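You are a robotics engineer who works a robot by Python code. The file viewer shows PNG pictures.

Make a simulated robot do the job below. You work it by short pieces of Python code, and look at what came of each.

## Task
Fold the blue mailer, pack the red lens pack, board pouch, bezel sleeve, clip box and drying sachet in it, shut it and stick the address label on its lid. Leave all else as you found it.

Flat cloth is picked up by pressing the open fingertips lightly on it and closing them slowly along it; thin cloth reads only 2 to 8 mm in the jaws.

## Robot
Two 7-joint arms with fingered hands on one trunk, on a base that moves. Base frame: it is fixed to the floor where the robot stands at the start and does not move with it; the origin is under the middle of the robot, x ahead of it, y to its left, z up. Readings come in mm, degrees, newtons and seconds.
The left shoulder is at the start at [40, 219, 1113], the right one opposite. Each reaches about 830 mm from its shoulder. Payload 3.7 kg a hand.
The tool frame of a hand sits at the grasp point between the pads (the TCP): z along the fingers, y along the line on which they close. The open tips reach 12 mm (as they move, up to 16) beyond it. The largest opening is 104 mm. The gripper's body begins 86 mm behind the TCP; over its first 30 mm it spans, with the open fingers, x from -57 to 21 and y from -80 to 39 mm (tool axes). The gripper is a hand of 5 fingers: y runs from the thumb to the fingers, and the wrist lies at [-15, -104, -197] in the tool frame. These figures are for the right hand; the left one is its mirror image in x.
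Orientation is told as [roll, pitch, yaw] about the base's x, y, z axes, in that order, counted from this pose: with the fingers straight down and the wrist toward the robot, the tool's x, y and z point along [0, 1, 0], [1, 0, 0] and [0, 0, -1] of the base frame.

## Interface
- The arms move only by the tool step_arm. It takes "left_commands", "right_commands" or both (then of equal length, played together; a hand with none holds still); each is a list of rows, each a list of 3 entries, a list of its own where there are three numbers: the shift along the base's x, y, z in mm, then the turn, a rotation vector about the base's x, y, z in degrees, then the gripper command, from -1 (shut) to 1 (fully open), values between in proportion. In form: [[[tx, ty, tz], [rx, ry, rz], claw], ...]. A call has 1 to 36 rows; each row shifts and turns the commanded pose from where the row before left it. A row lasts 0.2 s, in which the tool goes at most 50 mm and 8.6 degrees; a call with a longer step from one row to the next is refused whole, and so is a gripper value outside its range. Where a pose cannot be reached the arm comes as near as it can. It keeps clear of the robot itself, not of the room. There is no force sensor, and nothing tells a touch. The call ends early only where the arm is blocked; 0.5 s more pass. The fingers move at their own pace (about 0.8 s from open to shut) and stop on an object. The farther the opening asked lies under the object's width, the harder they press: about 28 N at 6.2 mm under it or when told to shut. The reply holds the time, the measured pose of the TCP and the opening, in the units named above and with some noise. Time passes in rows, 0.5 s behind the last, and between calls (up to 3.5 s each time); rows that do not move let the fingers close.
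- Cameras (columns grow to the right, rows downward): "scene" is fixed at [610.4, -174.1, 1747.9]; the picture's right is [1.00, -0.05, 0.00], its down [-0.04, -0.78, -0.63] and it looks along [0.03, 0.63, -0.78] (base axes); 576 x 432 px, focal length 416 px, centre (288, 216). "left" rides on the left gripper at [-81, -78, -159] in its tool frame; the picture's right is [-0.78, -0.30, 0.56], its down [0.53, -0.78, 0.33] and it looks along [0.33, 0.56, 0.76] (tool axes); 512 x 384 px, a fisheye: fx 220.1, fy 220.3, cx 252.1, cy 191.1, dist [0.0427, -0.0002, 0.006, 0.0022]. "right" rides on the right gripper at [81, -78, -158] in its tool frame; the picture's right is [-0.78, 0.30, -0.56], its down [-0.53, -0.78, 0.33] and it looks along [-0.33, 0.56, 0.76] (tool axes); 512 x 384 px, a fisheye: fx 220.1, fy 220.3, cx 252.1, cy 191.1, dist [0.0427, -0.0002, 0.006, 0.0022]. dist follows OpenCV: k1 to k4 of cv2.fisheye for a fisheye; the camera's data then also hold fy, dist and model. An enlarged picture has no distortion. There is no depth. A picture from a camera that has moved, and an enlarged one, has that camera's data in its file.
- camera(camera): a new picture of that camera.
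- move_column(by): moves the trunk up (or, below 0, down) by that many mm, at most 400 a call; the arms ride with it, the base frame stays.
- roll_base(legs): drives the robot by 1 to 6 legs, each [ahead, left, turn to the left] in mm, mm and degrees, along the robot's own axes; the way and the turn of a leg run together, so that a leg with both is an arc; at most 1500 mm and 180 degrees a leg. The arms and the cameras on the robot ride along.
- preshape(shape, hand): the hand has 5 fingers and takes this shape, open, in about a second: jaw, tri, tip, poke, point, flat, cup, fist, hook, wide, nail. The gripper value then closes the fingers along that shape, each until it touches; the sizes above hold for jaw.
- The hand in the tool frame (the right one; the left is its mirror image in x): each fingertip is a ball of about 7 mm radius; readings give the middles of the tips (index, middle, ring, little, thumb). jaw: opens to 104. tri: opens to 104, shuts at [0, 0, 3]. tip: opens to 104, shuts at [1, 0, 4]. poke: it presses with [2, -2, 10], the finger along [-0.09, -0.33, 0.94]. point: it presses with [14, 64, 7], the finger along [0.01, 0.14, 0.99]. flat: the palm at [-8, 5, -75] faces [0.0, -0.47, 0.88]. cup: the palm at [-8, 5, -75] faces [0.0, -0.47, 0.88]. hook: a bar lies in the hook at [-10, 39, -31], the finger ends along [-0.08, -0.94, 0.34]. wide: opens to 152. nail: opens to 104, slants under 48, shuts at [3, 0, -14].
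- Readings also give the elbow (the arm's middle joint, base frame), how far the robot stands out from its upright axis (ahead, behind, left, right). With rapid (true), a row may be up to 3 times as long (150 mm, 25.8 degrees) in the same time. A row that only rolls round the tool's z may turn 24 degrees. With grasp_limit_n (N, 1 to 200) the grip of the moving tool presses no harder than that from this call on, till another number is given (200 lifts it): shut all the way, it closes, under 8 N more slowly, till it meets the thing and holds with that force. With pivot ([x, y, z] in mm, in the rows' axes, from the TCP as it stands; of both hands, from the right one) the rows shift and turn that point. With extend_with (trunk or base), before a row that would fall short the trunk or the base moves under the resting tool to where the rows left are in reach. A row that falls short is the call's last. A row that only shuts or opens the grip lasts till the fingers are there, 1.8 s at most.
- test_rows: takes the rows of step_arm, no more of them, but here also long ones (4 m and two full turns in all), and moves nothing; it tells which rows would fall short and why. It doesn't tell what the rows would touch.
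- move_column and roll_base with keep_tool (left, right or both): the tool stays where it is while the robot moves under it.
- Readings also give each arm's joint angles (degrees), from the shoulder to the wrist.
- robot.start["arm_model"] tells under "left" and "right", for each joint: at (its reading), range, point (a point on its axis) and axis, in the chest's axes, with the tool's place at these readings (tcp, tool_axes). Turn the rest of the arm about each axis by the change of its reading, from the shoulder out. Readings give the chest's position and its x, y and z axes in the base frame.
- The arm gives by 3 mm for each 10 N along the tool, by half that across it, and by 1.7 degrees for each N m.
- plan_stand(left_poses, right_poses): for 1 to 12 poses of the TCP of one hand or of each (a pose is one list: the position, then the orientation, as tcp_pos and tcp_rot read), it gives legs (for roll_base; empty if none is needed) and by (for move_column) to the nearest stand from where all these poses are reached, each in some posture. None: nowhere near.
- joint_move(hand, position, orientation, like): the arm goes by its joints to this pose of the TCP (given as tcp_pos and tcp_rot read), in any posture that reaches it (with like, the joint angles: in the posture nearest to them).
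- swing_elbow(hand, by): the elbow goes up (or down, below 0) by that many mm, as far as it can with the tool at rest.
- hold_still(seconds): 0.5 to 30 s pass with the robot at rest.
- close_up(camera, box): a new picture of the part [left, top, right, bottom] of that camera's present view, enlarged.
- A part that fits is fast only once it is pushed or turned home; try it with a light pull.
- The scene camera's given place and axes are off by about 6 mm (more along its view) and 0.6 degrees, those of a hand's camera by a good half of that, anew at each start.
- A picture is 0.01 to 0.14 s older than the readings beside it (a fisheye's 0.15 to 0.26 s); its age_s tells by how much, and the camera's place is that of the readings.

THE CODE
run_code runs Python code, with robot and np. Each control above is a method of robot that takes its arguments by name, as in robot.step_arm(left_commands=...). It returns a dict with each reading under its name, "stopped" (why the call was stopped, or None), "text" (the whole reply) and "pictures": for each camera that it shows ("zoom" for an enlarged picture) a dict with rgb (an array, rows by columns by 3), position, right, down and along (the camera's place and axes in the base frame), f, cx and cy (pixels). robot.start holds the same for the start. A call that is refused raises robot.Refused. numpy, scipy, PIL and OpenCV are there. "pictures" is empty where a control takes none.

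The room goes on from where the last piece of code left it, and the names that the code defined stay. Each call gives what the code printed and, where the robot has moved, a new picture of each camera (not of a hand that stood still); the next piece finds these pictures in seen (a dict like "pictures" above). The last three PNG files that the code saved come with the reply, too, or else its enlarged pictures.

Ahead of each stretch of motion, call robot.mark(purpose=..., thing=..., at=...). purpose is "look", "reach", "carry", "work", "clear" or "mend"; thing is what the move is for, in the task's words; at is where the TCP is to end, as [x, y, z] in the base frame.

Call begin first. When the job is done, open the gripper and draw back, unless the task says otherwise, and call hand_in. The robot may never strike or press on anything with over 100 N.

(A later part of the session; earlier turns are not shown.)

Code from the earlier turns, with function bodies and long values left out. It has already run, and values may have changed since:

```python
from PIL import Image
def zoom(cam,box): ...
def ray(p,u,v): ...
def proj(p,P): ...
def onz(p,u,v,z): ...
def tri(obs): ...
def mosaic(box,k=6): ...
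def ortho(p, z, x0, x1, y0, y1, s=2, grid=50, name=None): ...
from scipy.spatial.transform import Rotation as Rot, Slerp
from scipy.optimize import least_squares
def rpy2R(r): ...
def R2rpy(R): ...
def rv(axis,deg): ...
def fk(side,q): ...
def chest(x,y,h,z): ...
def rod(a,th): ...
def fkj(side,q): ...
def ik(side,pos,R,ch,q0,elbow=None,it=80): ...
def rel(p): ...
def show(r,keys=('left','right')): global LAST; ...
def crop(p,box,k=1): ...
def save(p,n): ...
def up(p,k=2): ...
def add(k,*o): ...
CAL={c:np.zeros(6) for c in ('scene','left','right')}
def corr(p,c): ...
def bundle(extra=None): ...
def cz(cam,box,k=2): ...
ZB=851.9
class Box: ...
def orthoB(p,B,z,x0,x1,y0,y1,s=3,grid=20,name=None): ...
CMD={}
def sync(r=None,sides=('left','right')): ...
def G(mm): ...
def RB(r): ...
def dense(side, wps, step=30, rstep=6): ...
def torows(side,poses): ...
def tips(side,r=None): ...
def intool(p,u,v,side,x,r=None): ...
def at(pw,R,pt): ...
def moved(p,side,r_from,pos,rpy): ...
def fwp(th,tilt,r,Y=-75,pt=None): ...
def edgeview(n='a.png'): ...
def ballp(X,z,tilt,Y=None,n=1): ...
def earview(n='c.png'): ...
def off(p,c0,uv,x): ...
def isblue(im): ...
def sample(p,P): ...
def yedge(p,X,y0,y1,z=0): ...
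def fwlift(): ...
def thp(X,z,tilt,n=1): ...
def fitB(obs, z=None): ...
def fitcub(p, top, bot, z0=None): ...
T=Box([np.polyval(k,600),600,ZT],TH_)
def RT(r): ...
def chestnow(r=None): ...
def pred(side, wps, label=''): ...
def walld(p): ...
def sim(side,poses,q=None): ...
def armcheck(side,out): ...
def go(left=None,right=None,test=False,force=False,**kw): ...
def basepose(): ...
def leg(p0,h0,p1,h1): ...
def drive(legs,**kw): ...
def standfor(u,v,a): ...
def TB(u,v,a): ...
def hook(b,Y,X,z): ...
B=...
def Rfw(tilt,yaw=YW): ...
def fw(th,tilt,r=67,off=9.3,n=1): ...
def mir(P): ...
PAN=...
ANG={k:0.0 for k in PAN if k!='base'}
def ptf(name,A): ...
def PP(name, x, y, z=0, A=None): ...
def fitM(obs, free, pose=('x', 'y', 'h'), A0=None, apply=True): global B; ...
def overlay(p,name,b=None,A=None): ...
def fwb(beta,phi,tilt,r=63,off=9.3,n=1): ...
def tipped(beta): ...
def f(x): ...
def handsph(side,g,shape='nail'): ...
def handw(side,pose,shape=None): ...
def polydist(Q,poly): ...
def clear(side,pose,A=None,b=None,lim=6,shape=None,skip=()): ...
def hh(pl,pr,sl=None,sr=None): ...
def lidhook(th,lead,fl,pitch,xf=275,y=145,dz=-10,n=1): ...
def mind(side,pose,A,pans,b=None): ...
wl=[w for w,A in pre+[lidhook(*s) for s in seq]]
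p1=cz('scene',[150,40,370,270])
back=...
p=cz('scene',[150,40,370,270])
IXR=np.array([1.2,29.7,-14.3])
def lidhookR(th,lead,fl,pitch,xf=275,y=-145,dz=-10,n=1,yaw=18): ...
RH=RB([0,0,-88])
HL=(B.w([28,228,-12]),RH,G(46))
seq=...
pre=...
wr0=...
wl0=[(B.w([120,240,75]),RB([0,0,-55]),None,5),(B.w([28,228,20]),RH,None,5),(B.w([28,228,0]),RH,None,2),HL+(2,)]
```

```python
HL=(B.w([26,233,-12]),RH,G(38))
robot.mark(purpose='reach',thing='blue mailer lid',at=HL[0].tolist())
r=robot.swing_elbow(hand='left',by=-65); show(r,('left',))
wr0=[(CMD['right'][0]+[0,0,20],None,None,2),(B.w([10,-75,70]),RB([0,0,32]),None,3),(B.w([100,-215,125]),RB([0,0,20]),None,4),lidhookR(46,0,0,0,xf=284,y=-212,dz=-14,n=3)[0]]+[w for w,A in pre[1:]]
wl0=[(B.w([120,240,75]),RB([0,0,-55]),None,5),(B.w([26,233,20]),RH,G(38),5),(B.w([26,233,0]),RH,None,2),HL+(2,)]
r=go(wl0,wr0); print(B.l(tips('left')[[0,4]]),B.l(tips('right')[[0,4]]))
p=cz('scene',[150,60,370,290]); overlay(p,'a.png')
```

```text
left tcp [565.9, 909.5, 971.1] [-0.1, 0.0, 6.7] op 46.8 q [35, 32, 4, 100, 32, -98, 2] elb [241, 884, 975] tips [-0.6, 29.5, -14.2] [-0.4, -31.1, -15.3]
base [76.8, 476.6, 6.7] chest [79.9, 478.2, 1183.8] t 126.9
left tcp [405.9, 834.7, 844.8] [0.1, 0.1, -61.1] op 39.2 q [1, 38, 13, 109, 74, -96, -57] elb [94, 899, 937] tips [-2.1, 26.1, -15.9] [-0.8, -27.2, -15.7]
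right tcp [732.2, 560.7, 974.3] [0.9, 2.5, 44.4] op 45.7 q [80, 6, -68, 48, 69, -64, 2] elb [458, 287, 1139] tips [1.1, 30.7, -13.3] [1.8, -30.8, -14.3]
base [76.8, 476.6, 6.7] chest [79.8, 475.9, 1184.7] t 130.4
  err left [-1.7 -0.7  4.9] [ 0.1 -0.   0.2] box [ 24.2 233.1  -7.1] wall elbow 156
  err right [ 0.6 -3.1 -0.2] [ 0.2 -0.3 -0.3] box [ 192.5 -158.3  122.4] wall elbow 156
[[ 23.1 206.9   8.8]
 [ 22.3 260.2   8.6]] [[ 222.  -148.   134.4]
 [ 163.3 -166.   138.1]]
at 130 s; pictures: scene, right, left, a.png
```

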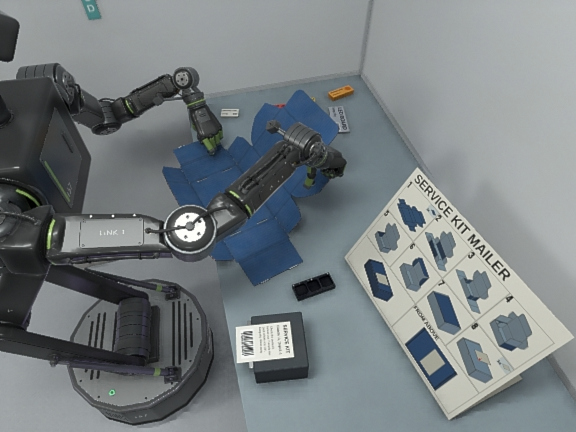

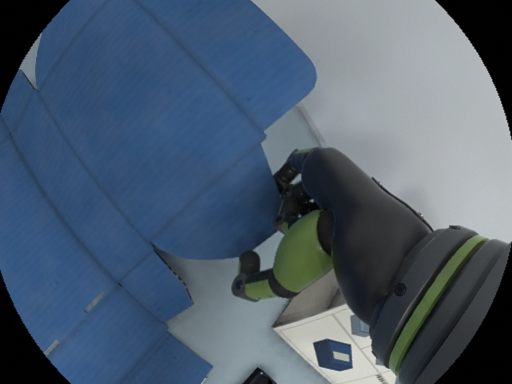

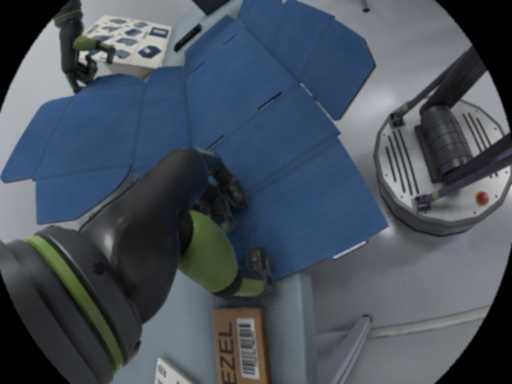

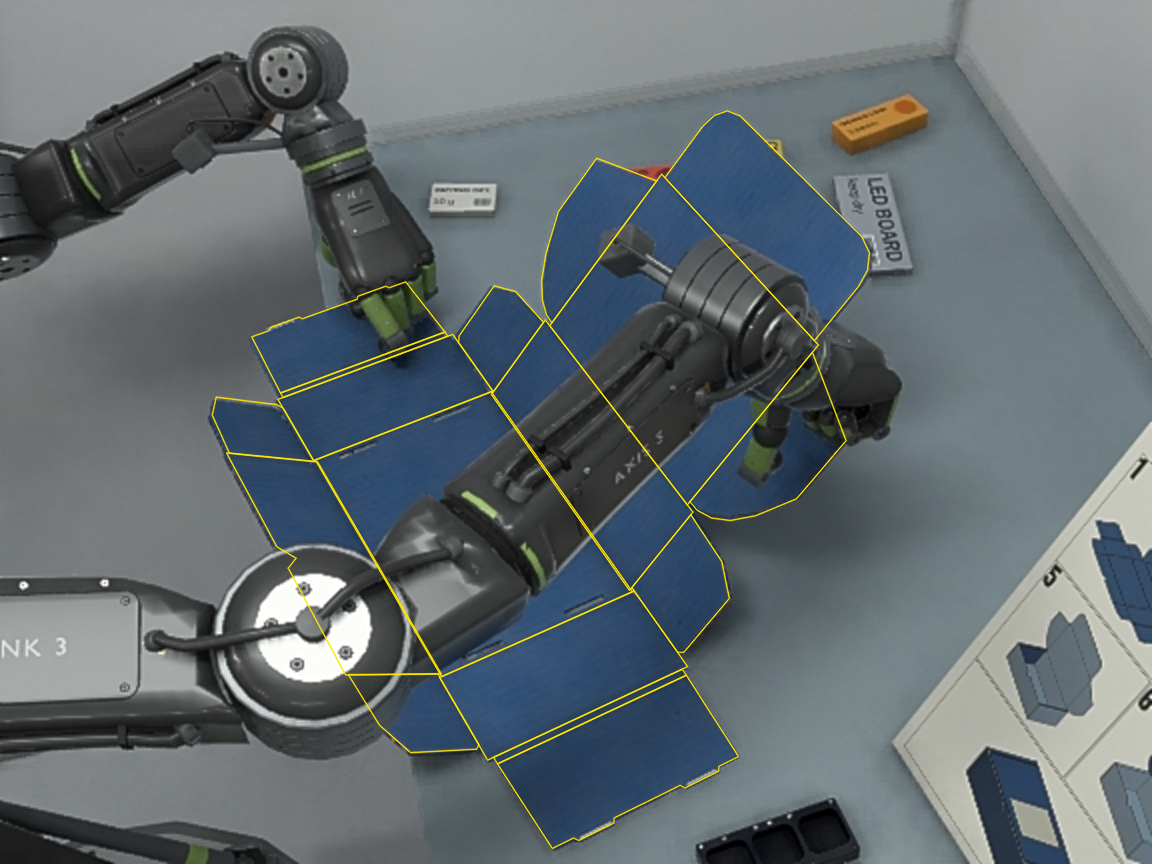

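```python
print(seq)
print(ANG)
print(CMD)
p=cz('scene',[120,130,400,340])
save(p,'a.png') if False else None
```

```text
[(46, 0, 0, 3), (53, 2, 1, 0), (62, 3, 2, -4), (72, 5, 4, -9), (82, 7, 5, -14), (92, 8, 6, -19), (102, 8, 6, -24), (111, 8, 6, -29), (119, 8, 6, -33), (124, 8, 6, -35), (127, 8, 6, -36)]
{'fw': np.float64(34.34890886451787), 'bw': np.float64(46.510968474358414), 'lid': np.float64(-0.7073545990658876), 'tuck': 0, 'eFL': 0.0, 'eBL': 0.0, 'lfL': 0.0, 'sL': 0.0, 'bL': 0.0, 'iL': 0.0, 'eFR': 0.0, 'eBR': 0.0, 'lfR': 0.0, 'sR': 0.0, 'bR': 0.0, 'iR': 0.0}
{'left': [array([407.6, 835.4, 839.9]), array([[ 0.9,  0.5,  0. ],
       [ 0.5, -0.9,  0. ],
       [ 0. ,  0. , -1. ]]), -0.2692307692307693], 'right': [array([731.6, 563.8, 974.5]), array([[-0.7,  0.7, -0. ],
       [ 0.7,  0.7, -0. ],
       [ 0. , -0. , -1. ]]), -0.11538461538461542]}
at 130 s; pictures: 240_zoom.png
```

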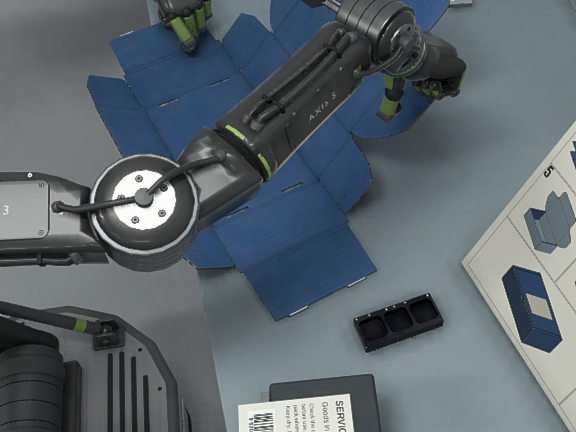

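```python
W=[lidhookR(*s)[0] for s in seq]
robot.mark(purpose='work',thing='back wall of the blue mailer',at=[float(x) for x in W[-1][0]])
r=go(right=W[:7])
show(r)
p=robot.camera(camera='scene')['pictures']['scene']
pz=cz('scene',[120,90,400,300])
overlay(pz,'a.png',A={'bw':102,'lid':8,'lfR':6})
```

```text
right tcp [562.4, 476.7, 1017.9] [-7.6, -23.1, 46.2] op 43.4 q [64, 45, -66, 127, 34, -62, 42] elb [386, 81, 1087] tips [1.3, 29.0, -14.2] [1.8, -30.8, -14.3]
base [76.7, 476.6, 6.7] chest [79.1, 475.6, 1184.0] t 132.3
  err right [-0.3 -1.3  0.7] [ 0.4 -0.1 -0. ] box [   3. -157.  166.] wall elbow 156
left tcp [405.3, 834.3, 845.5] [0.1, -0.2, -61.2] op 36.4 q [2, 38, 13, 109, 74, -96, -57] elb [95, 900, 938] tips [-2.4, 24.8, -14.6] [-1.9, -26.8, -15.9]
right tcp [562.4, 476.7, 1017.9] [-7.6, -23.1, 46.2] op 43.4 q [64, 45, -66, 127, 34, -62, 42] elb [386, 81, 1087] tips [1.3, 29.0, -14.2] [1.8, -30.8, -14.3]
base [76.7, 476.6, 6.7] chest [79.1, 475.6, 1184.0] t 132.3
at 132 s; pictures: scene, right, a.png
```

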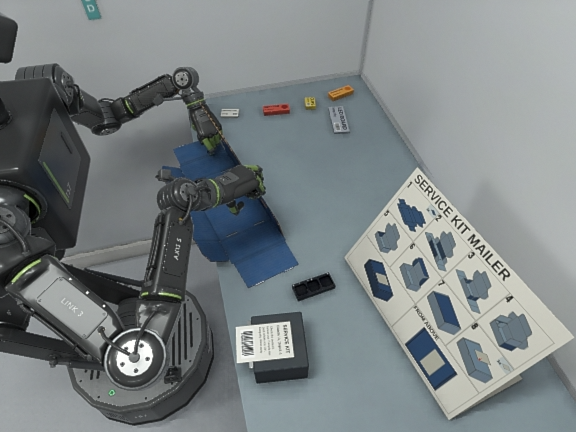

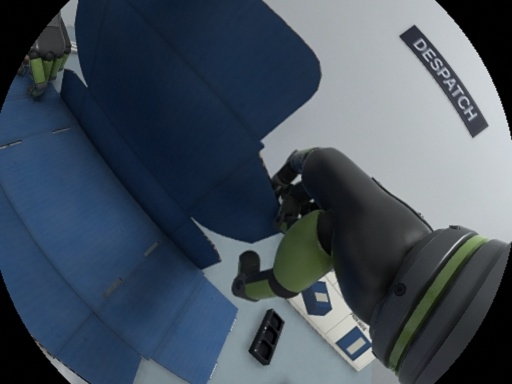

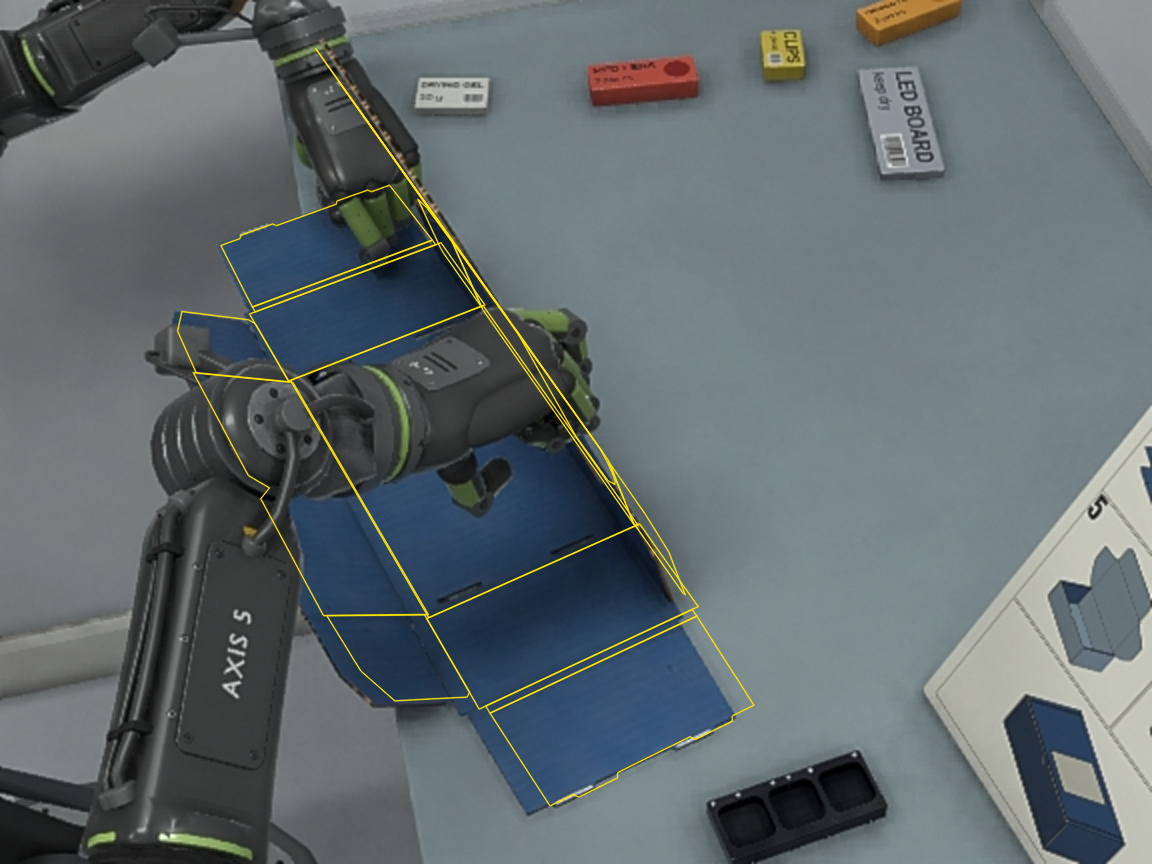

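```python
for k,v in PAN.items(): print(k,v[0],np.round(v[1],1) if v[1] is not None else None,v[2],[tuple(np.round(x,1)) for x in v[3]])
pr=corr(robot.camera(camera='right')['pictures']['right'],CAL['right'])
overlay(pr,'b.png',A={'bw':102,'lid':8,'lfR':6})
Image.open('b.png').resize((1024,768)).save('b.png')
Image.fromarray(pz['rgb']).save('a.png')
```

```text
base None None None [(np.float64(-76.5), np.float64(-120.5)), (np.float64(-76.5), np.float64(120.5)), (np.float64(76.5), np.float64(120.5)), (np.float64(76.5), np.float64(-120.5))]
fw base [-76.5   0. ] (0, 1, 0) [(np.float64(-76.5), np.float64(118.0)), (np.float64(-154.3), np.float64(118.0)), (np.float64(-154.3), np.float64(11.3)), (np.float64(-143.5), np.float64(0.0)), (np.float64(-154.3), np.float64(-11.3)), (np.float64(-154.3), np.float64(-118.0)), (np.float64(-76.5), np.float64(-118.0))]
bw base [76.5  0. ] (0, -1, 0) [(np.float64(76.5), np.float64(118.0)), (np.float64(154.5), np.float64(118.0)), (np.float64(154.5), np.float64(-118.0)), (np.float64(76.5), np.float64(-118.0))]
lid bw [154.5   0. ] (0, -1, 0) [(np.float64(154.5), np.float64(110.0)), (np.float64(303.5), np.float64(110.0)), (np.float64(303.5), np.float64(-110.0)), (np.float64(154.5), np.float64(-110.0))]
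tuck lid [303.5   0. ] (0, -1, 0) [(np.float64(303.5), np.float64(105.0)), (np.int64(351), np.int64(105)), (np.int64(363), np.int64(102)), (np.int64(372), np.int64(94)), (np.int64(376), np.int64(80)), (np.int64(376), np.int64(-80)), (np.int64(372), np.int64(-94)), (np.int64(363), np.int64(-102)), (np.int64(351), np.int64(-105)), (np.float64(303.5), np.float64(-105.0))]
eFL fw [  0 118] (1, 0, 0) [(np.float64(-79.5), np.float64(118.0)), (np.float64(-79.5), np.float64(186.0)), (np.float64(-83.5), np.float64(190.0)), (np.float64(-136.7), np.float64(190.0)), (np.int64(-149), np.int64(165)), (np.int64(-152), np.int64(118))]
eBL bw [  0 118] (1, 0, 0) [(np.float64(79.5), np.float64(118.0)), (np.float64(79.5), np.float64(186.0)), (np.float64(83.5), np.float64(190.0)), (np.float64(136.7), np.float64(190.0)), (np.int64(149), np.int64(165)), (np.int64(152), np.int64(118))]
lfL lid [  0 110] (1, 0, 0) [(np.float64(157.5), np.float64(110.0)), (np.int64(158), np.int64(120)), (np.int64(163), np.int64(134)), (np.int64(173), np.int64(148)), (np.int64(190), np.int64(162)), (np.float64(220.7), np.float64(179.0)), (np.float64(273.6), np.float64(179.0)), (np.int64(297), np.int64(110))]
sL base [  0.  120.5] (1, 0, 0) [(np.float64(-78.0), np.float64(120.5)), (np.float64(-78.0), np.float64(199.3)), (np.float64(78.0), np.float64(199.3)), (np.float64(78.0), np.float64(120.5))]
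bL sL [  0.  199.3] (1, 0, 0) [(np.float64(-73.5), np.float64(199.3)), (np.float64(-73.5), np.float64(205.3)), (np.float64(73.5), np.float64(205.3)), (np.float64(73.5), np.float64(199.3))]
iL bL [  0.  205.3] (1, 0, 0) [(np.float64(-73.5), np.float64(205.3)), (np.float64(-70.5), np.float64(281.4)), (np.float64(-55.0), np.float64(281.4)), (np.float64(-53.0), np.float64(284.7)), (np.float64(-27.0), np.float64(284.7)), (np.float64(-25.0), np.float64(281.4)), (np.float64(25.0), np.float64(281.4)), (np.float64(27.0), np.float64(284.7)), (np.float64(53.0), np.float64(284.7)), (np.float64(55.0), np.float64(281.4)), (np.float64(70.5), np.float64(281.4)), (np.float64(73.5), np.float64(205.3))]
eFR fw [   0 -118] (-1, 0, 0) [(np.float64(-79.5), np.float64(-118.0)), (np.float64(-79.5), np.float64(-186.0)), (np.float64(-83.5), np.float64(-190.0)), (np.float64(-136.7), np.float64(-190.0)), (np.int64(-149), np.int64(-165)), (np.int64(-152), np.int64(-118))]
eBR bw [   0 -118] (-1, 0, 0) [(np.float64(79.5), np.float64(-118.0)), (np.float64(79.5), np.float64(-186.0)), (np.float64(83.5), np.float64(-190.0)), (np.float64(136.7), np.float64(-190.0)), (np.int64(149), np.int64(-165)), (np.int64(152), np.int64(-118))]
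lfR lid [   0 -110] (-1, 0, 0) [(np.float64(157.5), np.float64(-110.0)), (np.int64(158), np.int64(-120)), (np.int64(163), np.int64(-134)), (np.int64(173), np.int64(-148)), (np.int64(190), np.int64(-162)), (np.float64(220.7), np.float64(-179.0)), (np.float64(273.6), np.float64(-179.0)), (np.int64(297), np.int64(-110))]
sR base [   0.  -120.5] (-1, 0, 0) [(np.float64(-78.0), np.float64(-120.5)), (np.float64(-78.0), np.float64(-199.3)), (np.float64(78.0), np.float64(-199.3)), (np.float64(78.0), np.float64(-120.5))]
bR sR [   0.  -199.3] (-1, 0, 0) [(np.float64(-73.5), np.float64(-199.3)), (np.float64(-73.5), np.float64(-205.3)), (np.float64(73.5), np.float64(-205.3)), (np.float64(73.5), np.float64(-199.3))]
iR bR [   0.  -205.3] (-1, 0, 0) [(np.float64(-73.5), np.float64(-205.3)), (np.float64(-70.5), np.float64(-281.4)), (np.float64(-55.0), np.float64(-281.4)), (np.float64(-53.0), np.float64(-284.7)), (np.float64(-27.0), np.float64(-284.7)), (np.float64(-25.0), np.float64(-281.4)), (np.float64(25.0), np.float64(-281.4)), (np.float64(27.0), np.float64(-284.7)), (np.float64(53.0), np.float64(-284.7)), (np.float64(55.0), np.float64(-281.4)), (np.float64(70.5), np.float64(-281.4)), (np.float64(73.5), np.float64(-205.3))]
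at 132 s; pictures: b.png, a.png
```

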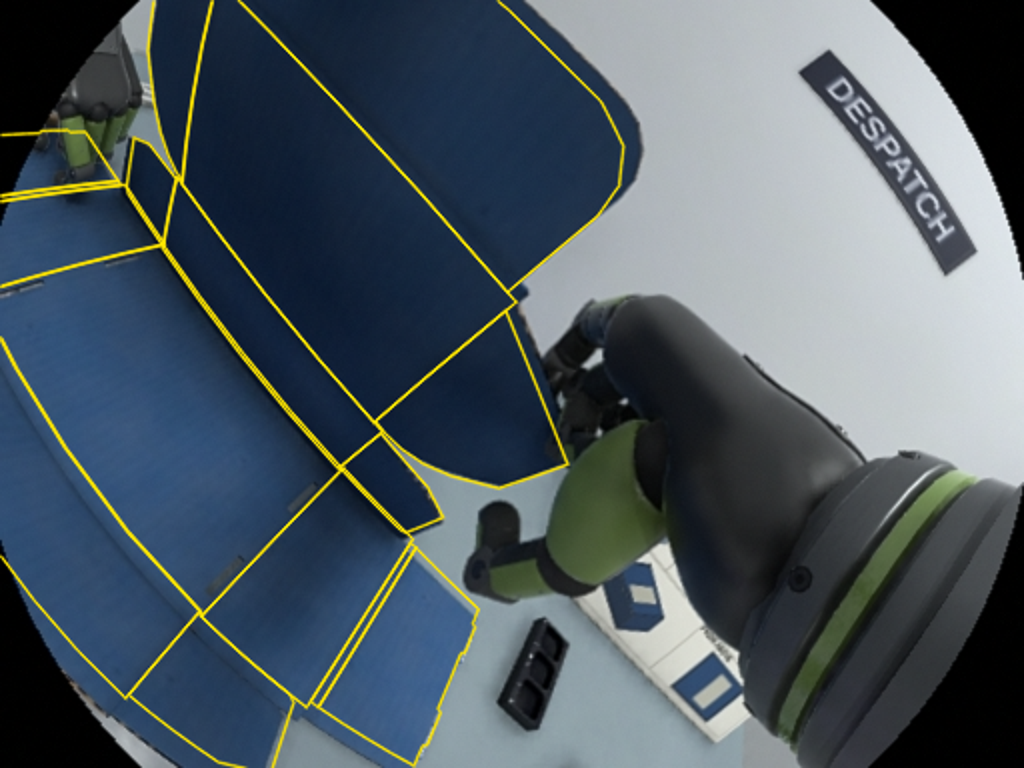

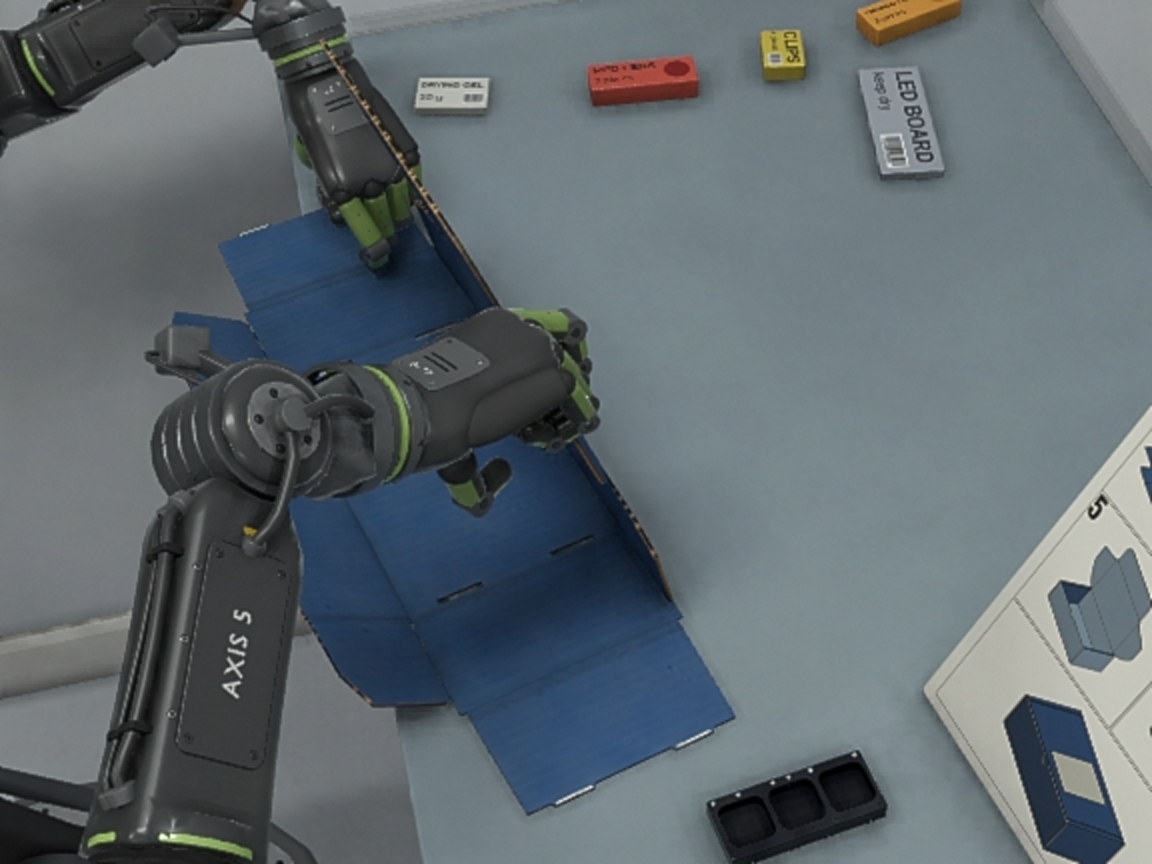

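```python
obs=[(pz,528,814,'iR',-70.5,-281.4),(pz,735,717,'iR',70.5,-281.4),(pz,218,245,'iL',-70.5,281.4),(pz,460,715,'sR',-78,-199.3),(pz,682,618,'sR',78,-199.3),(pz,175,313,'eFL',-136.7,190),(pz,444,703,'eFR',-79.5,-188),
(pr,442/2,519/2,'eBR',136.7,-190),(pr,410/2,533/2,'eBR',81,-189),(pr,500/2,487/2,'lfR',220.7,-179),(pr,567/2,464/2,'lfR',273.6,-179),(pr,524/2,285/2,'tuck',303.5,-105),(pr,380/2,425/2,'lid',154.5,-110)]
A_rest=dict(ANG)
b,a=fitM(obs,['bw','lid','lfR','fw'],A0={'bw':102,'lid':8,'lfR':6},apply=False)
overlay(pz,'a.png',b=b,A=a); overlay(pr,'b.png',b=b,A=a)
Image.open('b.png').resize((1024,768)).save('b.png')
print(b.l(tips('right')[0]) if False else '')
```

```text
{'x': 482.2, 'y': 611.3, 'h': 25.4, 'bw': 91.9, 'lid': 15.8, 'lfR': 11.6, 'fw': 32.6} T [67.2 -2.6  3. ] 13.5 res [[-1, 1], [0, 1], [0, 0], [-1, 1], [1, -1], [0, 0], [7, -2], [2, 1], [-6, 5], [-1, 1], [1, -1], [-1, -1], [0, -2]]
at 132 s; pictures: a.png, b.png
```

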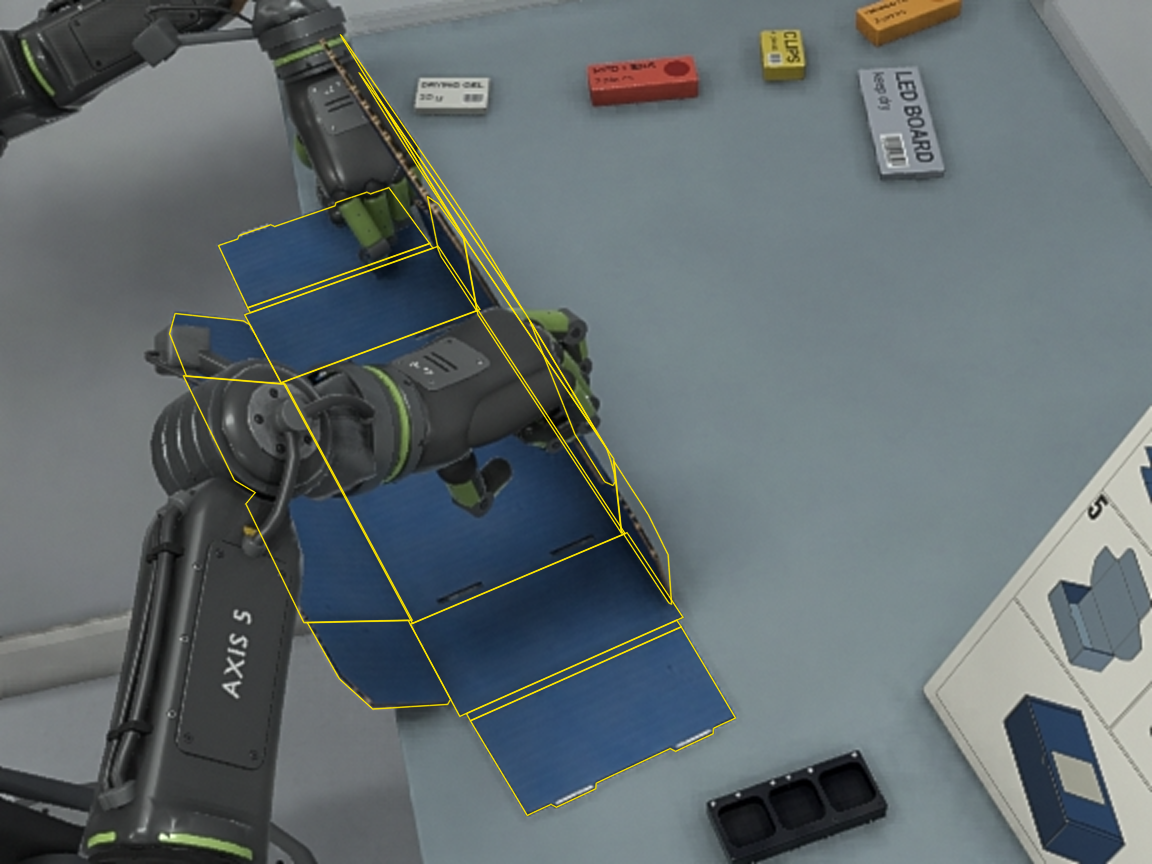

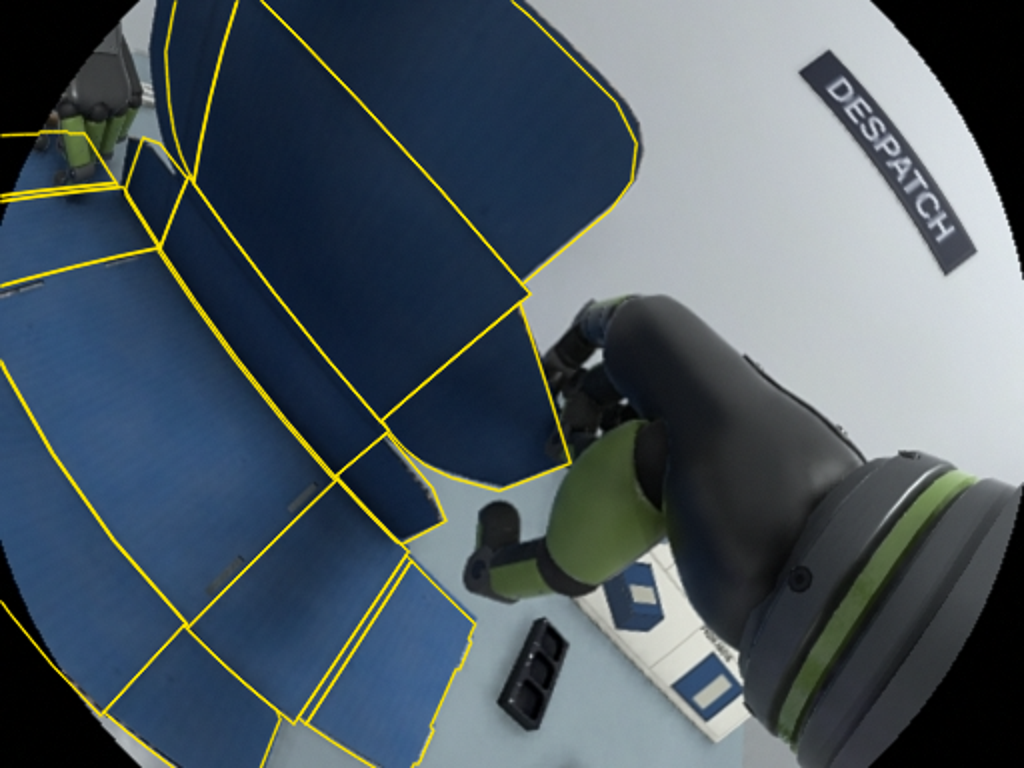

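```python
def fitE(obs,edges,free,pose=('x','y','h'),A0=None,apply=False):
    # obs: (pic,u,v,panel,x,y[,z]); edges: (pic,u,v,panel,(x0,y0),(x1,y1)[,z])
    global B
    A=dict(ANG); A.update(A0 or {}); keys=list(pose)+list(free)
    v0={'x':B.c[0],'y':B.c[1],'h':B.h,'z':ZB,'pitch':0,'roll':0}
    def mk(x):
        d=dict(v0); a=dict(A)
        for k,v in zip(keys,x): (d if k in v0 else a)[k]=v
        b=Box([d['x'],d['y'],d['z']],d['h']); b.R=b.R@Rot.from_euler('xy',[d['roll'],d['pitch']],degrees=True).as_matrix(); return b,a
    ts=np.linspace(-0.1,1.1,25)[:,None]
    def f(x):
        b,a=mk(x); o1=[proj(o[0],b.w(PP(o[3],o[4],o[5],o[6] if len(o)>6 else 0,a)))-[o[1],o[2]] for o in obs]
        o2=[]
        for e in edges:
            z=e[6] if len(e)>6 else -1.5
            P0=b.w(PP(e[3],*e[4],z,a)); P1=b.w(PP(e[3],*e[5],z,a)); U=proj(e[0],P0*(1-ts)+P1*ts); q=np.array(e[1:3],float)
            i=int(np.clip(np.argmin(np.linalg.norm(U-q,axis=1)),1,len(U)-2)); d=U[i+1]-U[i-1]; d/=np.linalg.norm(d)+1e-9
            o2.append(d[0]*(q-U[i])[1]-d[1]*(q-U[i])[0])
        return np.concatenate(o1+[np.array(o2)])
    s=least_squares(f,[v0[k] if k in v0 else A[k] for k in keys],loss='soft_l1',f_scale=3)
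    b,a=mk(s.x); n=2*len(obs)
    print({k:round(float(v),1) for k,v in zip(keys,s.x)},'T',T.l(b.c),round(b.h-T.h,1),'res',np.round(s.fun[:n]).astype(int).reshape(-1,2).tolist(),np.round(s.fun[n:]).astype(int).tolist())
    if apply: B=b; ANG.update(a)
    return b,a
ed=[(pz,345,75,'tuck',(376,80),(376,-80)),(pz,412,172,'tuck',(376,80),(376,-80))]
b,a=fitE(obs,ed,['bw','lid','lfR','fw','sR','sL'],pose=('x','y','h','z','pitch','roll'),A0={'bw':102,'lid':8,'lfR':6})
b,a=fitE(obs,ed,['bw','lid','lfR','fw'],A0={'bw':102,'lid':8,'lfR':6})
overlay(pz,'a.png',b=b,A=a)
```

```text
{'x': 482.1, 'y': 610.4, 'h': 25.4, 'z': 853.0, 'pitch': -0.2, 'roll': -0.5, 'bw': 92.9, 'lid': 17.2, 'lfR': 8.7, 'fw': 33.9, 'sR': -0.6, 'sL': 0.8} T [66.8 -3.5  4.1] 13.5 res [[-1, 1], [0, 0], [-1, 0], [-1, 1], [1, -2], [0, 0], [7, -3], [3, 1], [-4, 5], [0, 2], [2, 1], [-5, 0], [0, -2]] [1, 0]
{'x': 482.0, 'y': 611.5, 'h': 25.4, 'bw': 92.4, 'lid': 18.1, 'lfR': 6.6, 'fw': 32.6} T [67.  -2.4  3. ] 13.5 res [[-1, 1], [0, 0], [0, 0], [-1, 1], [0, -1], [-1, 0], [7, -2], [1, 1], [-6, 5], [0, 1], [1, 1], [-6, 3], [-1, -2]] [1, 0]
at 132 s; pictures: a.png
```

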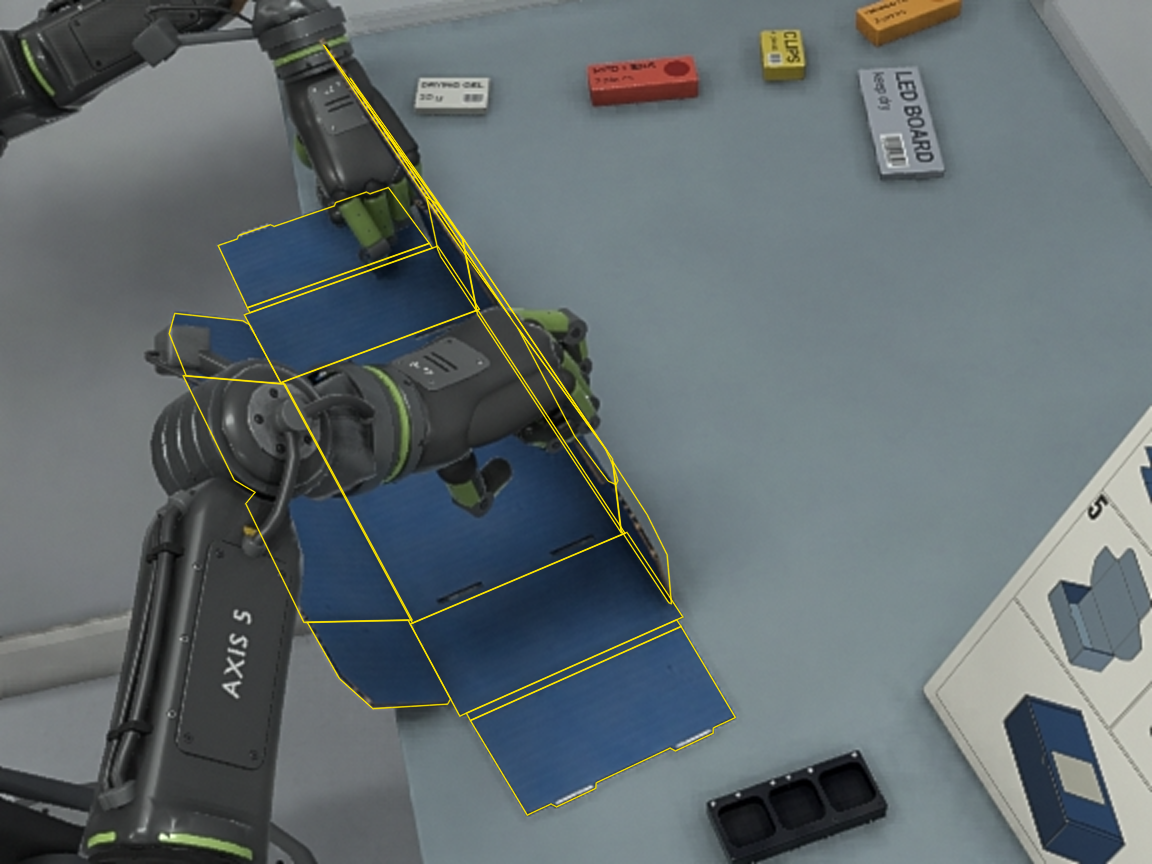

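```python
B=b; ANG['fw']=33.5
print('L box',B.l(CMD['left'][0]))
ixw=CMD['right'][0]+CMD['right'][1]@IXR
Rm,tm=ptf('lfR',{**ANG,**a}); print('index on flap',(B.l(ixw)-tm)@Rm)
seq2=[(99,18,7,-26),(107,19,7,-31),(115,20,7,-35),(121,21,7,-38),(125,21,7,-40)]
for s in seq2:
    w,A=lidhookR(*s,xf=273,y=-146)
    print(s,B.l(w[0]),'R',clear('right',w[:3],A),'L',clear('left',CMD['left'],A,lim=12,skip=('th3','ix3'))[:5], 'hh',hh(CMD['left'],w[:3]))
print(go(right=[lidhookR(*s,xf=273,y=-146)[0] for s in seq2],test=True)['text'][:400])
print(handw('left',CMD['left'])[0])
```

```text
L box [ 28.9 234.2 -12. ]
index on flap [ 274.  -143.8   -9.3]
(99, 18, 7, -26) [  -4.7 -157.1  157.9] R [(0.8, 'ib', 'lfR'), (3.7, 'mm', 'lfR'), (6.0, 'mdip', 'lfR')] L [(-5.1, 'tb', 'iL'), (-5.0, 'ib', 'iL'), (-3.9, 'ib', 'bL'), (-2.1, 'tb', 'table'), (-2.0, 'ib', 'table')] hh (345, 'ipip', 'idip')
(107, 19, 7, -31) [ -29.2 -157.1  144.7] R [(0.8, 'ib', 'lfR'), (4.5, 'mm', 'lfR')] L [(-5.1, 'tb', 'iL'), (-5.0, 'ib', 'iL'), (-3.9, 'ib', 'bL'), (-2.1, 'tb', 'table'), (-2.0, 'ib', 'table')] hh (342, 'ipip', 'idip')
(115, 20, 7, -35) [ -52.  -157.1  128.1] R [(0.7, 'ib', 'lfR'), (5.5, 'mm', 'lfR')] L [(-5.1, 'tb', 'iL'), (-5.0, 'ib', 'iL'), (-3.9, 'ib', 'bL'), (-2.1, 'tb', 'table'), (-2.0, 'ib', 'table')] hh (339, 'ipip', 'idip')
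(121, 21, 7, -38) [ -67.7 -157.1  113.1] R [(0.7, 'ib', 'lfR')] L [(-5.1, 'tb', 'iL'), (-5.0, 'ib', 'iL'), (-3.9, 'ib', 'bL'), (-2.1, 'tb', 'table'), (-2.0, 'ib', 'table')] hh (337, 'ipip', 'idip')
(125, 21, 7, -40) [ -76.4 -157.1  103.1] R [(0.7, 'ib', 'lfR')] L [(-5.1, 'tb', 'iL'), (-5.0, 'ib', 'iL'), (-3.9, 'ib', 'bL'), (-2.1, 'tb', 'table'), (-2.0, 'ib', 'table')] hh (336, 'ipip', 'idip')
check right {'err': 15.9, 'wall': 756.5, 'table': 186.3, 'disp': 156.4, 'card': 416.0, 'q': [33.0, 57.0, -69.0, 142.0, -18.0, -52.0, 60.0], 'elbowT': [-251.0, -542.0, 182.0]}
5 every row is in reach
right fingertips at the last pose, as now bent (base frame): [[486.0, 451.0, 983.0], [456.0, 414.0, 990.0], [459.0, 398.0, 998.0], [463.0, 387.0, 1004.0], [455.0, 415.0, 946.0]]
every row is in reach
right fingertips at the last pose, as now bent (base frame): [[486.0, 451.0, 983.0], [456.0, 414.0, 990.0], [459.0, 398.0, 998.0], [463.0, 387.0, 1004.0], [455.0, 415.0, 946.0]]
['tb', 'tip', 'tm', 'tmp', 'ib', 'idip', 'ipip', 'im', 'mt', 'mdip', 'mm', 'mpip', 'mp', 'rt', 'rdip', 'rpip', 'rp', 'lt', 'ldip', 'lpip', 'then', 'then2', 'imcp', 'mmcp', 'rmcp', 'lmcp', 'w1', 'w2', 'wrist', 'cam', 'strut', 'palm00', 'palm01', 'palm02', 'palm10', 'palm11', 'palm12', 'palm20', 'palm21', 'palm22']
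at 132 s; pictures: scene
```

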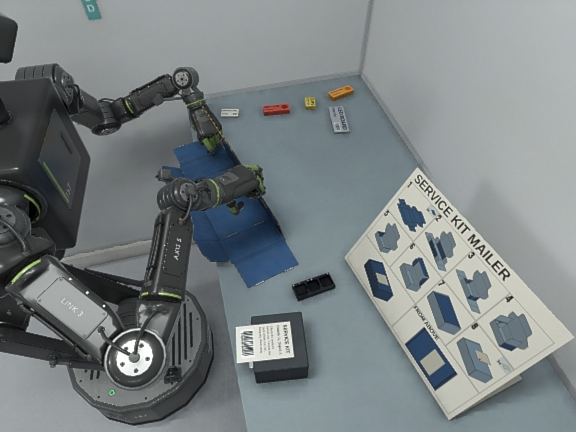

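```python
for pe in (-40,-32,-24):
  for ye in (18,28,38):
    ps=np.linspace(-25,pe,5); ys=np.linspace(20,ye,5)
    W=[lidhookR(s[0],s[1],s[2],p_,xf=273,y=-146,yaw=y_) for s,p_,y_ in zip(seq2,ps,ys)]
    c=armcheck('right',sim('right',dense('right',[w[0] for w in W],30,6)))
    print(pe,ye,round(c['err'],1),c['q'],clear('right',W[-1][0][:3],W[-1][1],skip=('ib',)))
```

```text
-40 18 17.7 [ 33.  57. -69. 142. -17. -52.  60.] []
-40 28 5.5 [ 37.  61. -69. 142. -10. -43.  51.] []
-40 38 0.0 [ 42.  64. -70. 140.   1. -36.  39.] []
-32 18 30.0 [ 41.  57. -70. 142.  -1. -58.  55.] []
-32 28 11.4 [ 45.  61. -70. 142.   8. -49.  45.] []
-32 38 0.0 [ 51.  63. -72. 141.  19. -41.  32.] []
-24 18 26.7 [ 49.  55. -70. 142.  15. -64.  52.] []
-24 28 3.9 [ 53.  59. -71. 142.  24. -54.  41.] []
-24 38 0.0 [ 58.  62. -73. 139.  36. -46.  27.] []
at 132 s; pictures: none, as the robot has not moved
```

```python
ps=np.linspace(-25,-34,5); ys=[23,30,36,39,40]
W2=[lidhookR(s[0],s[1],s[2],p_,xf=273,y=-146,yaw=y_) for s,p_,y_ in zip(seq2,ps,ys)]
for w in W2: print(clear('right',w[0][:3],w[1],skip=('ib',)))
robot.mark(purpose='work',thing='back wall of the blue mailer',at=[float(x) for x in W2[-1][0][0]])
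r=go(right=[w[0] for w in W2])
pz=cz('scene',[120,90,400,300])
pr=corr(robot.camera(camera='right')['pictures']['right'],CAL['right'])
overlay(pz,'a.png',A=W2[-1][1]); overlay(pr,'b.png',A=W2[-1][1]); Image.open('b.png').resize((1024,768)).save('b.png')
pl=corr(robot.camera(camera='left')['pictures']['left'],CAL['left']); overlay(pl,'c.png',A=W2[-1][1]); Image.open('c.png').resize((1024,768)).save('c.png')
```

```text
[(4.5, 'mm', 'lfR'), (5.6, 'mdip', 'lfR')]
[]
[]
[]
[]
right tcp [486.9, 430.7, 959.7] [-23.3, -25.7, 70.8] op 43.9 q [48, 64, -70, 140, 18, -37, 29] elb [293, 1, 1085] tips [1.3, 29.0, -14.2] [1.8, -30.8, -14.3]
base [76.8, 476.6, 6.7] chest [78.6, 475.8, 1184.0] t 134.5
  err right [ 0.5  1.8 -0.1] [0.4 0.  0.1] box [ -73.3 -165.4  107.8] wall elbow 160
at 134 s; pictures: scene, right, left, a.png, b.png, c.png
```

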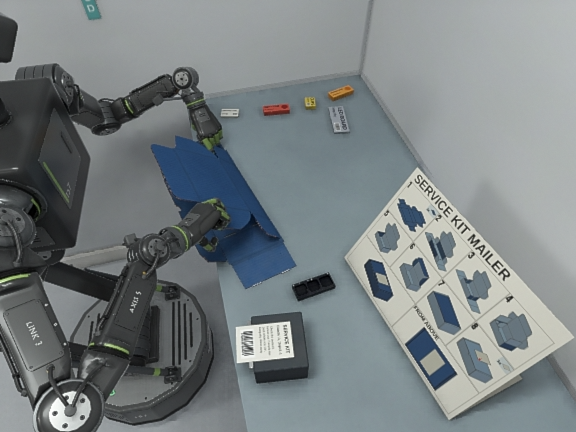

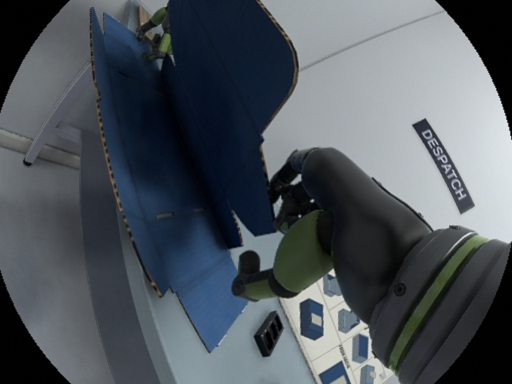

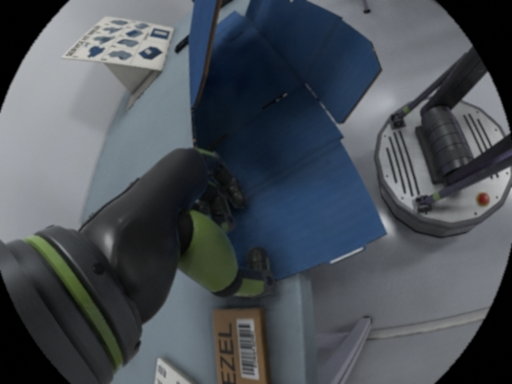

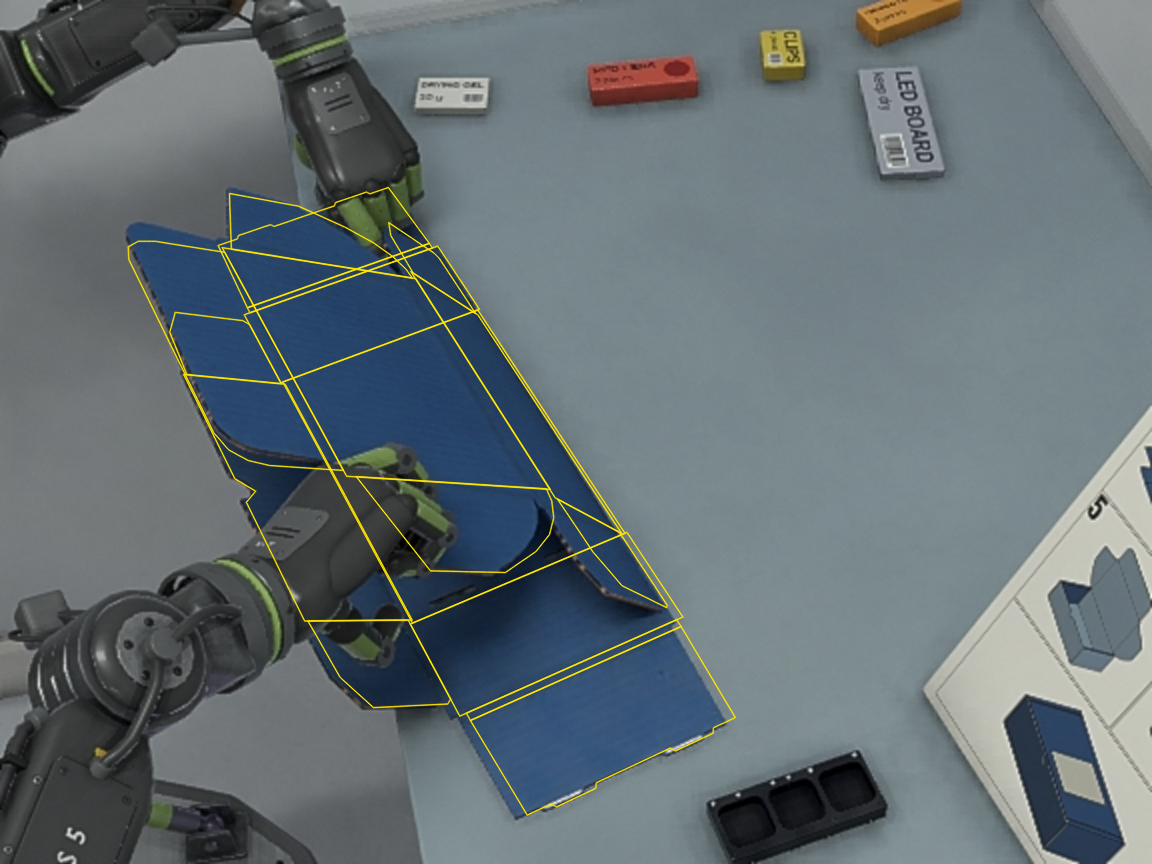

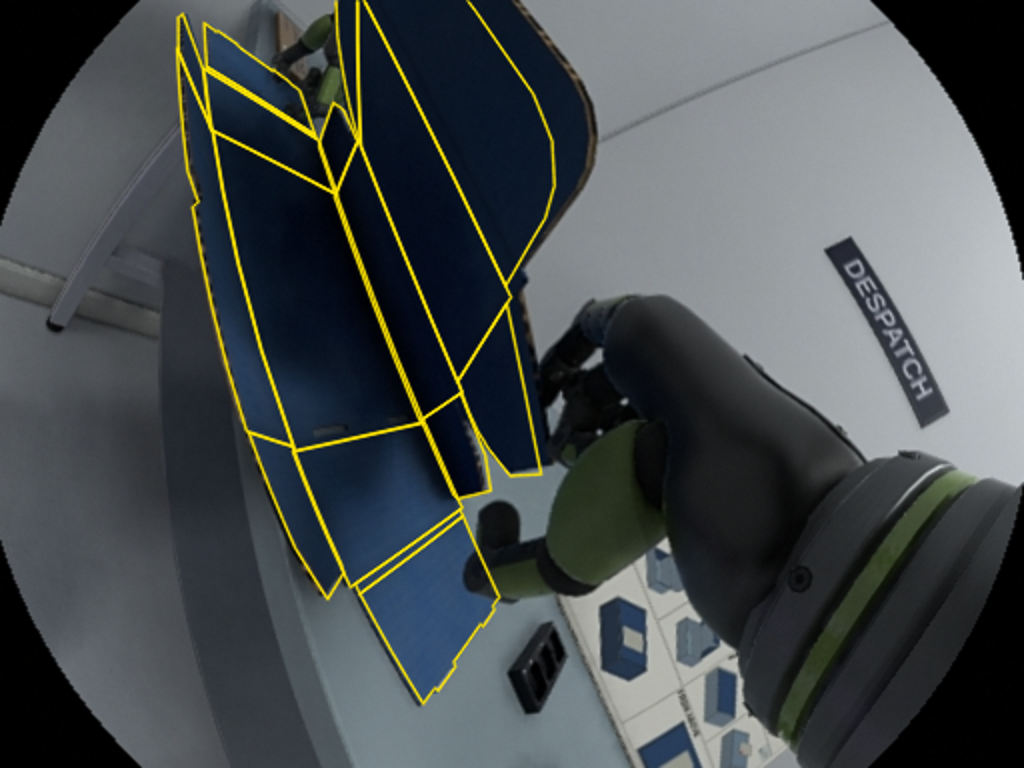

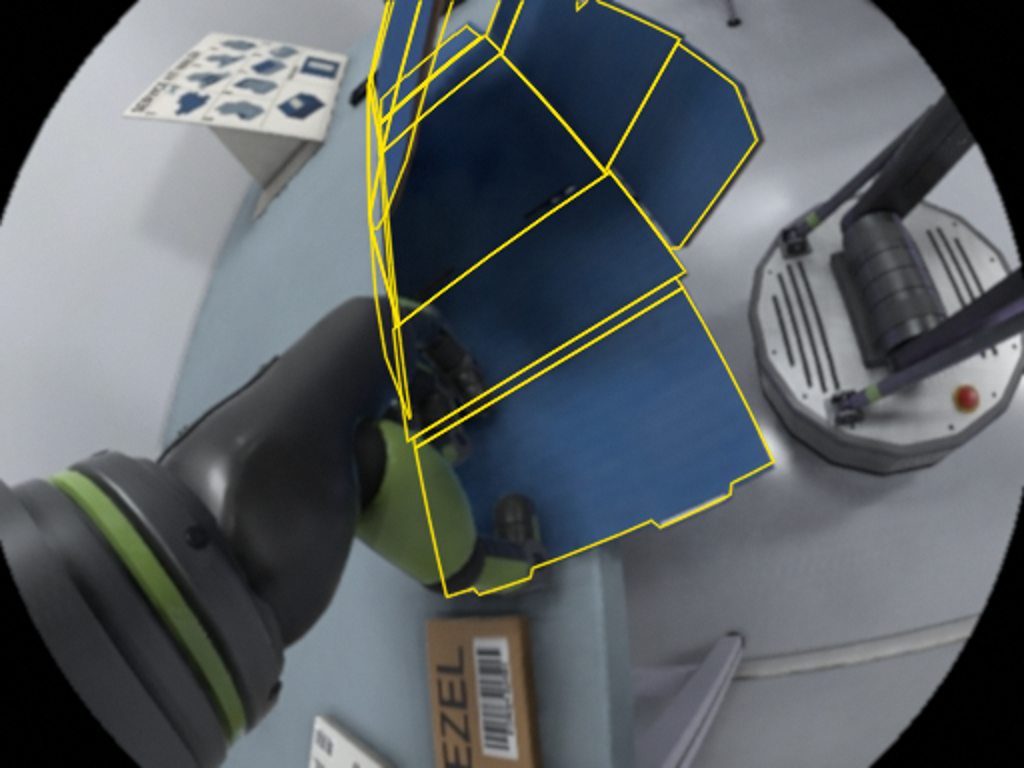

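```python
obs=[(pz,517,819,'iR',-70.5,-281.4),(pz,725,722,'iR',70.5,-281.4),(pz,451,720,'sR',-78,-199.3),(pz,229,187,'lfL',273.6,179),(pz,603,596,'eBR',136.7,-190,-1.5),(pz,535,488,'lid',154.5,-110,-3),
(pl,773/2,463/2,'iL',-70.5,281.4),(pl,686/2,272/2,'sL',-78,199.3),(pl,763/2,140/2,'eFL',-136.7,190),(pr,420/2,704/2,'iR',-70.5,-281.4),(pr,484/2,492/2,'eBR',136.7,-190),(pr,550/2,465/2,'lfR',273.6,-179),(pr,525/2,273/2,'tuck',303.5,-105)]
ed=[(pz,150,290,'tuck',(376,80),(376,-80)),(pz,195,390,'tuck',(376,80),(376,-80)),(pz,440,330,'bw',(154.5,110),(154.5,-110),-3)]
b,a=fitE(obs,ed[:2],['bw','lid','lfR','fw'],A0=W2[-1][1])
overlay(pz,'a.png',b=b,A=a)
```

```text
{'x': 478.7, 'y': 610.2, 'h': 24.7, 'bw': 130.1, 'lid': 11.2, 'lfR': 4.5, 'fw': 32.9} T [63.5 -2.9  3. ] 12.8 res [[-2, -1], [0, 1], [-2, -2], [-3, 1], [6, -3], [3, 8], [1, 0], [1, 0], [0, 0], [-2, 2], [-1, 2], [1, 2], [-6, 0]] [1, 3]
at 134 s; pictures: a.png
```

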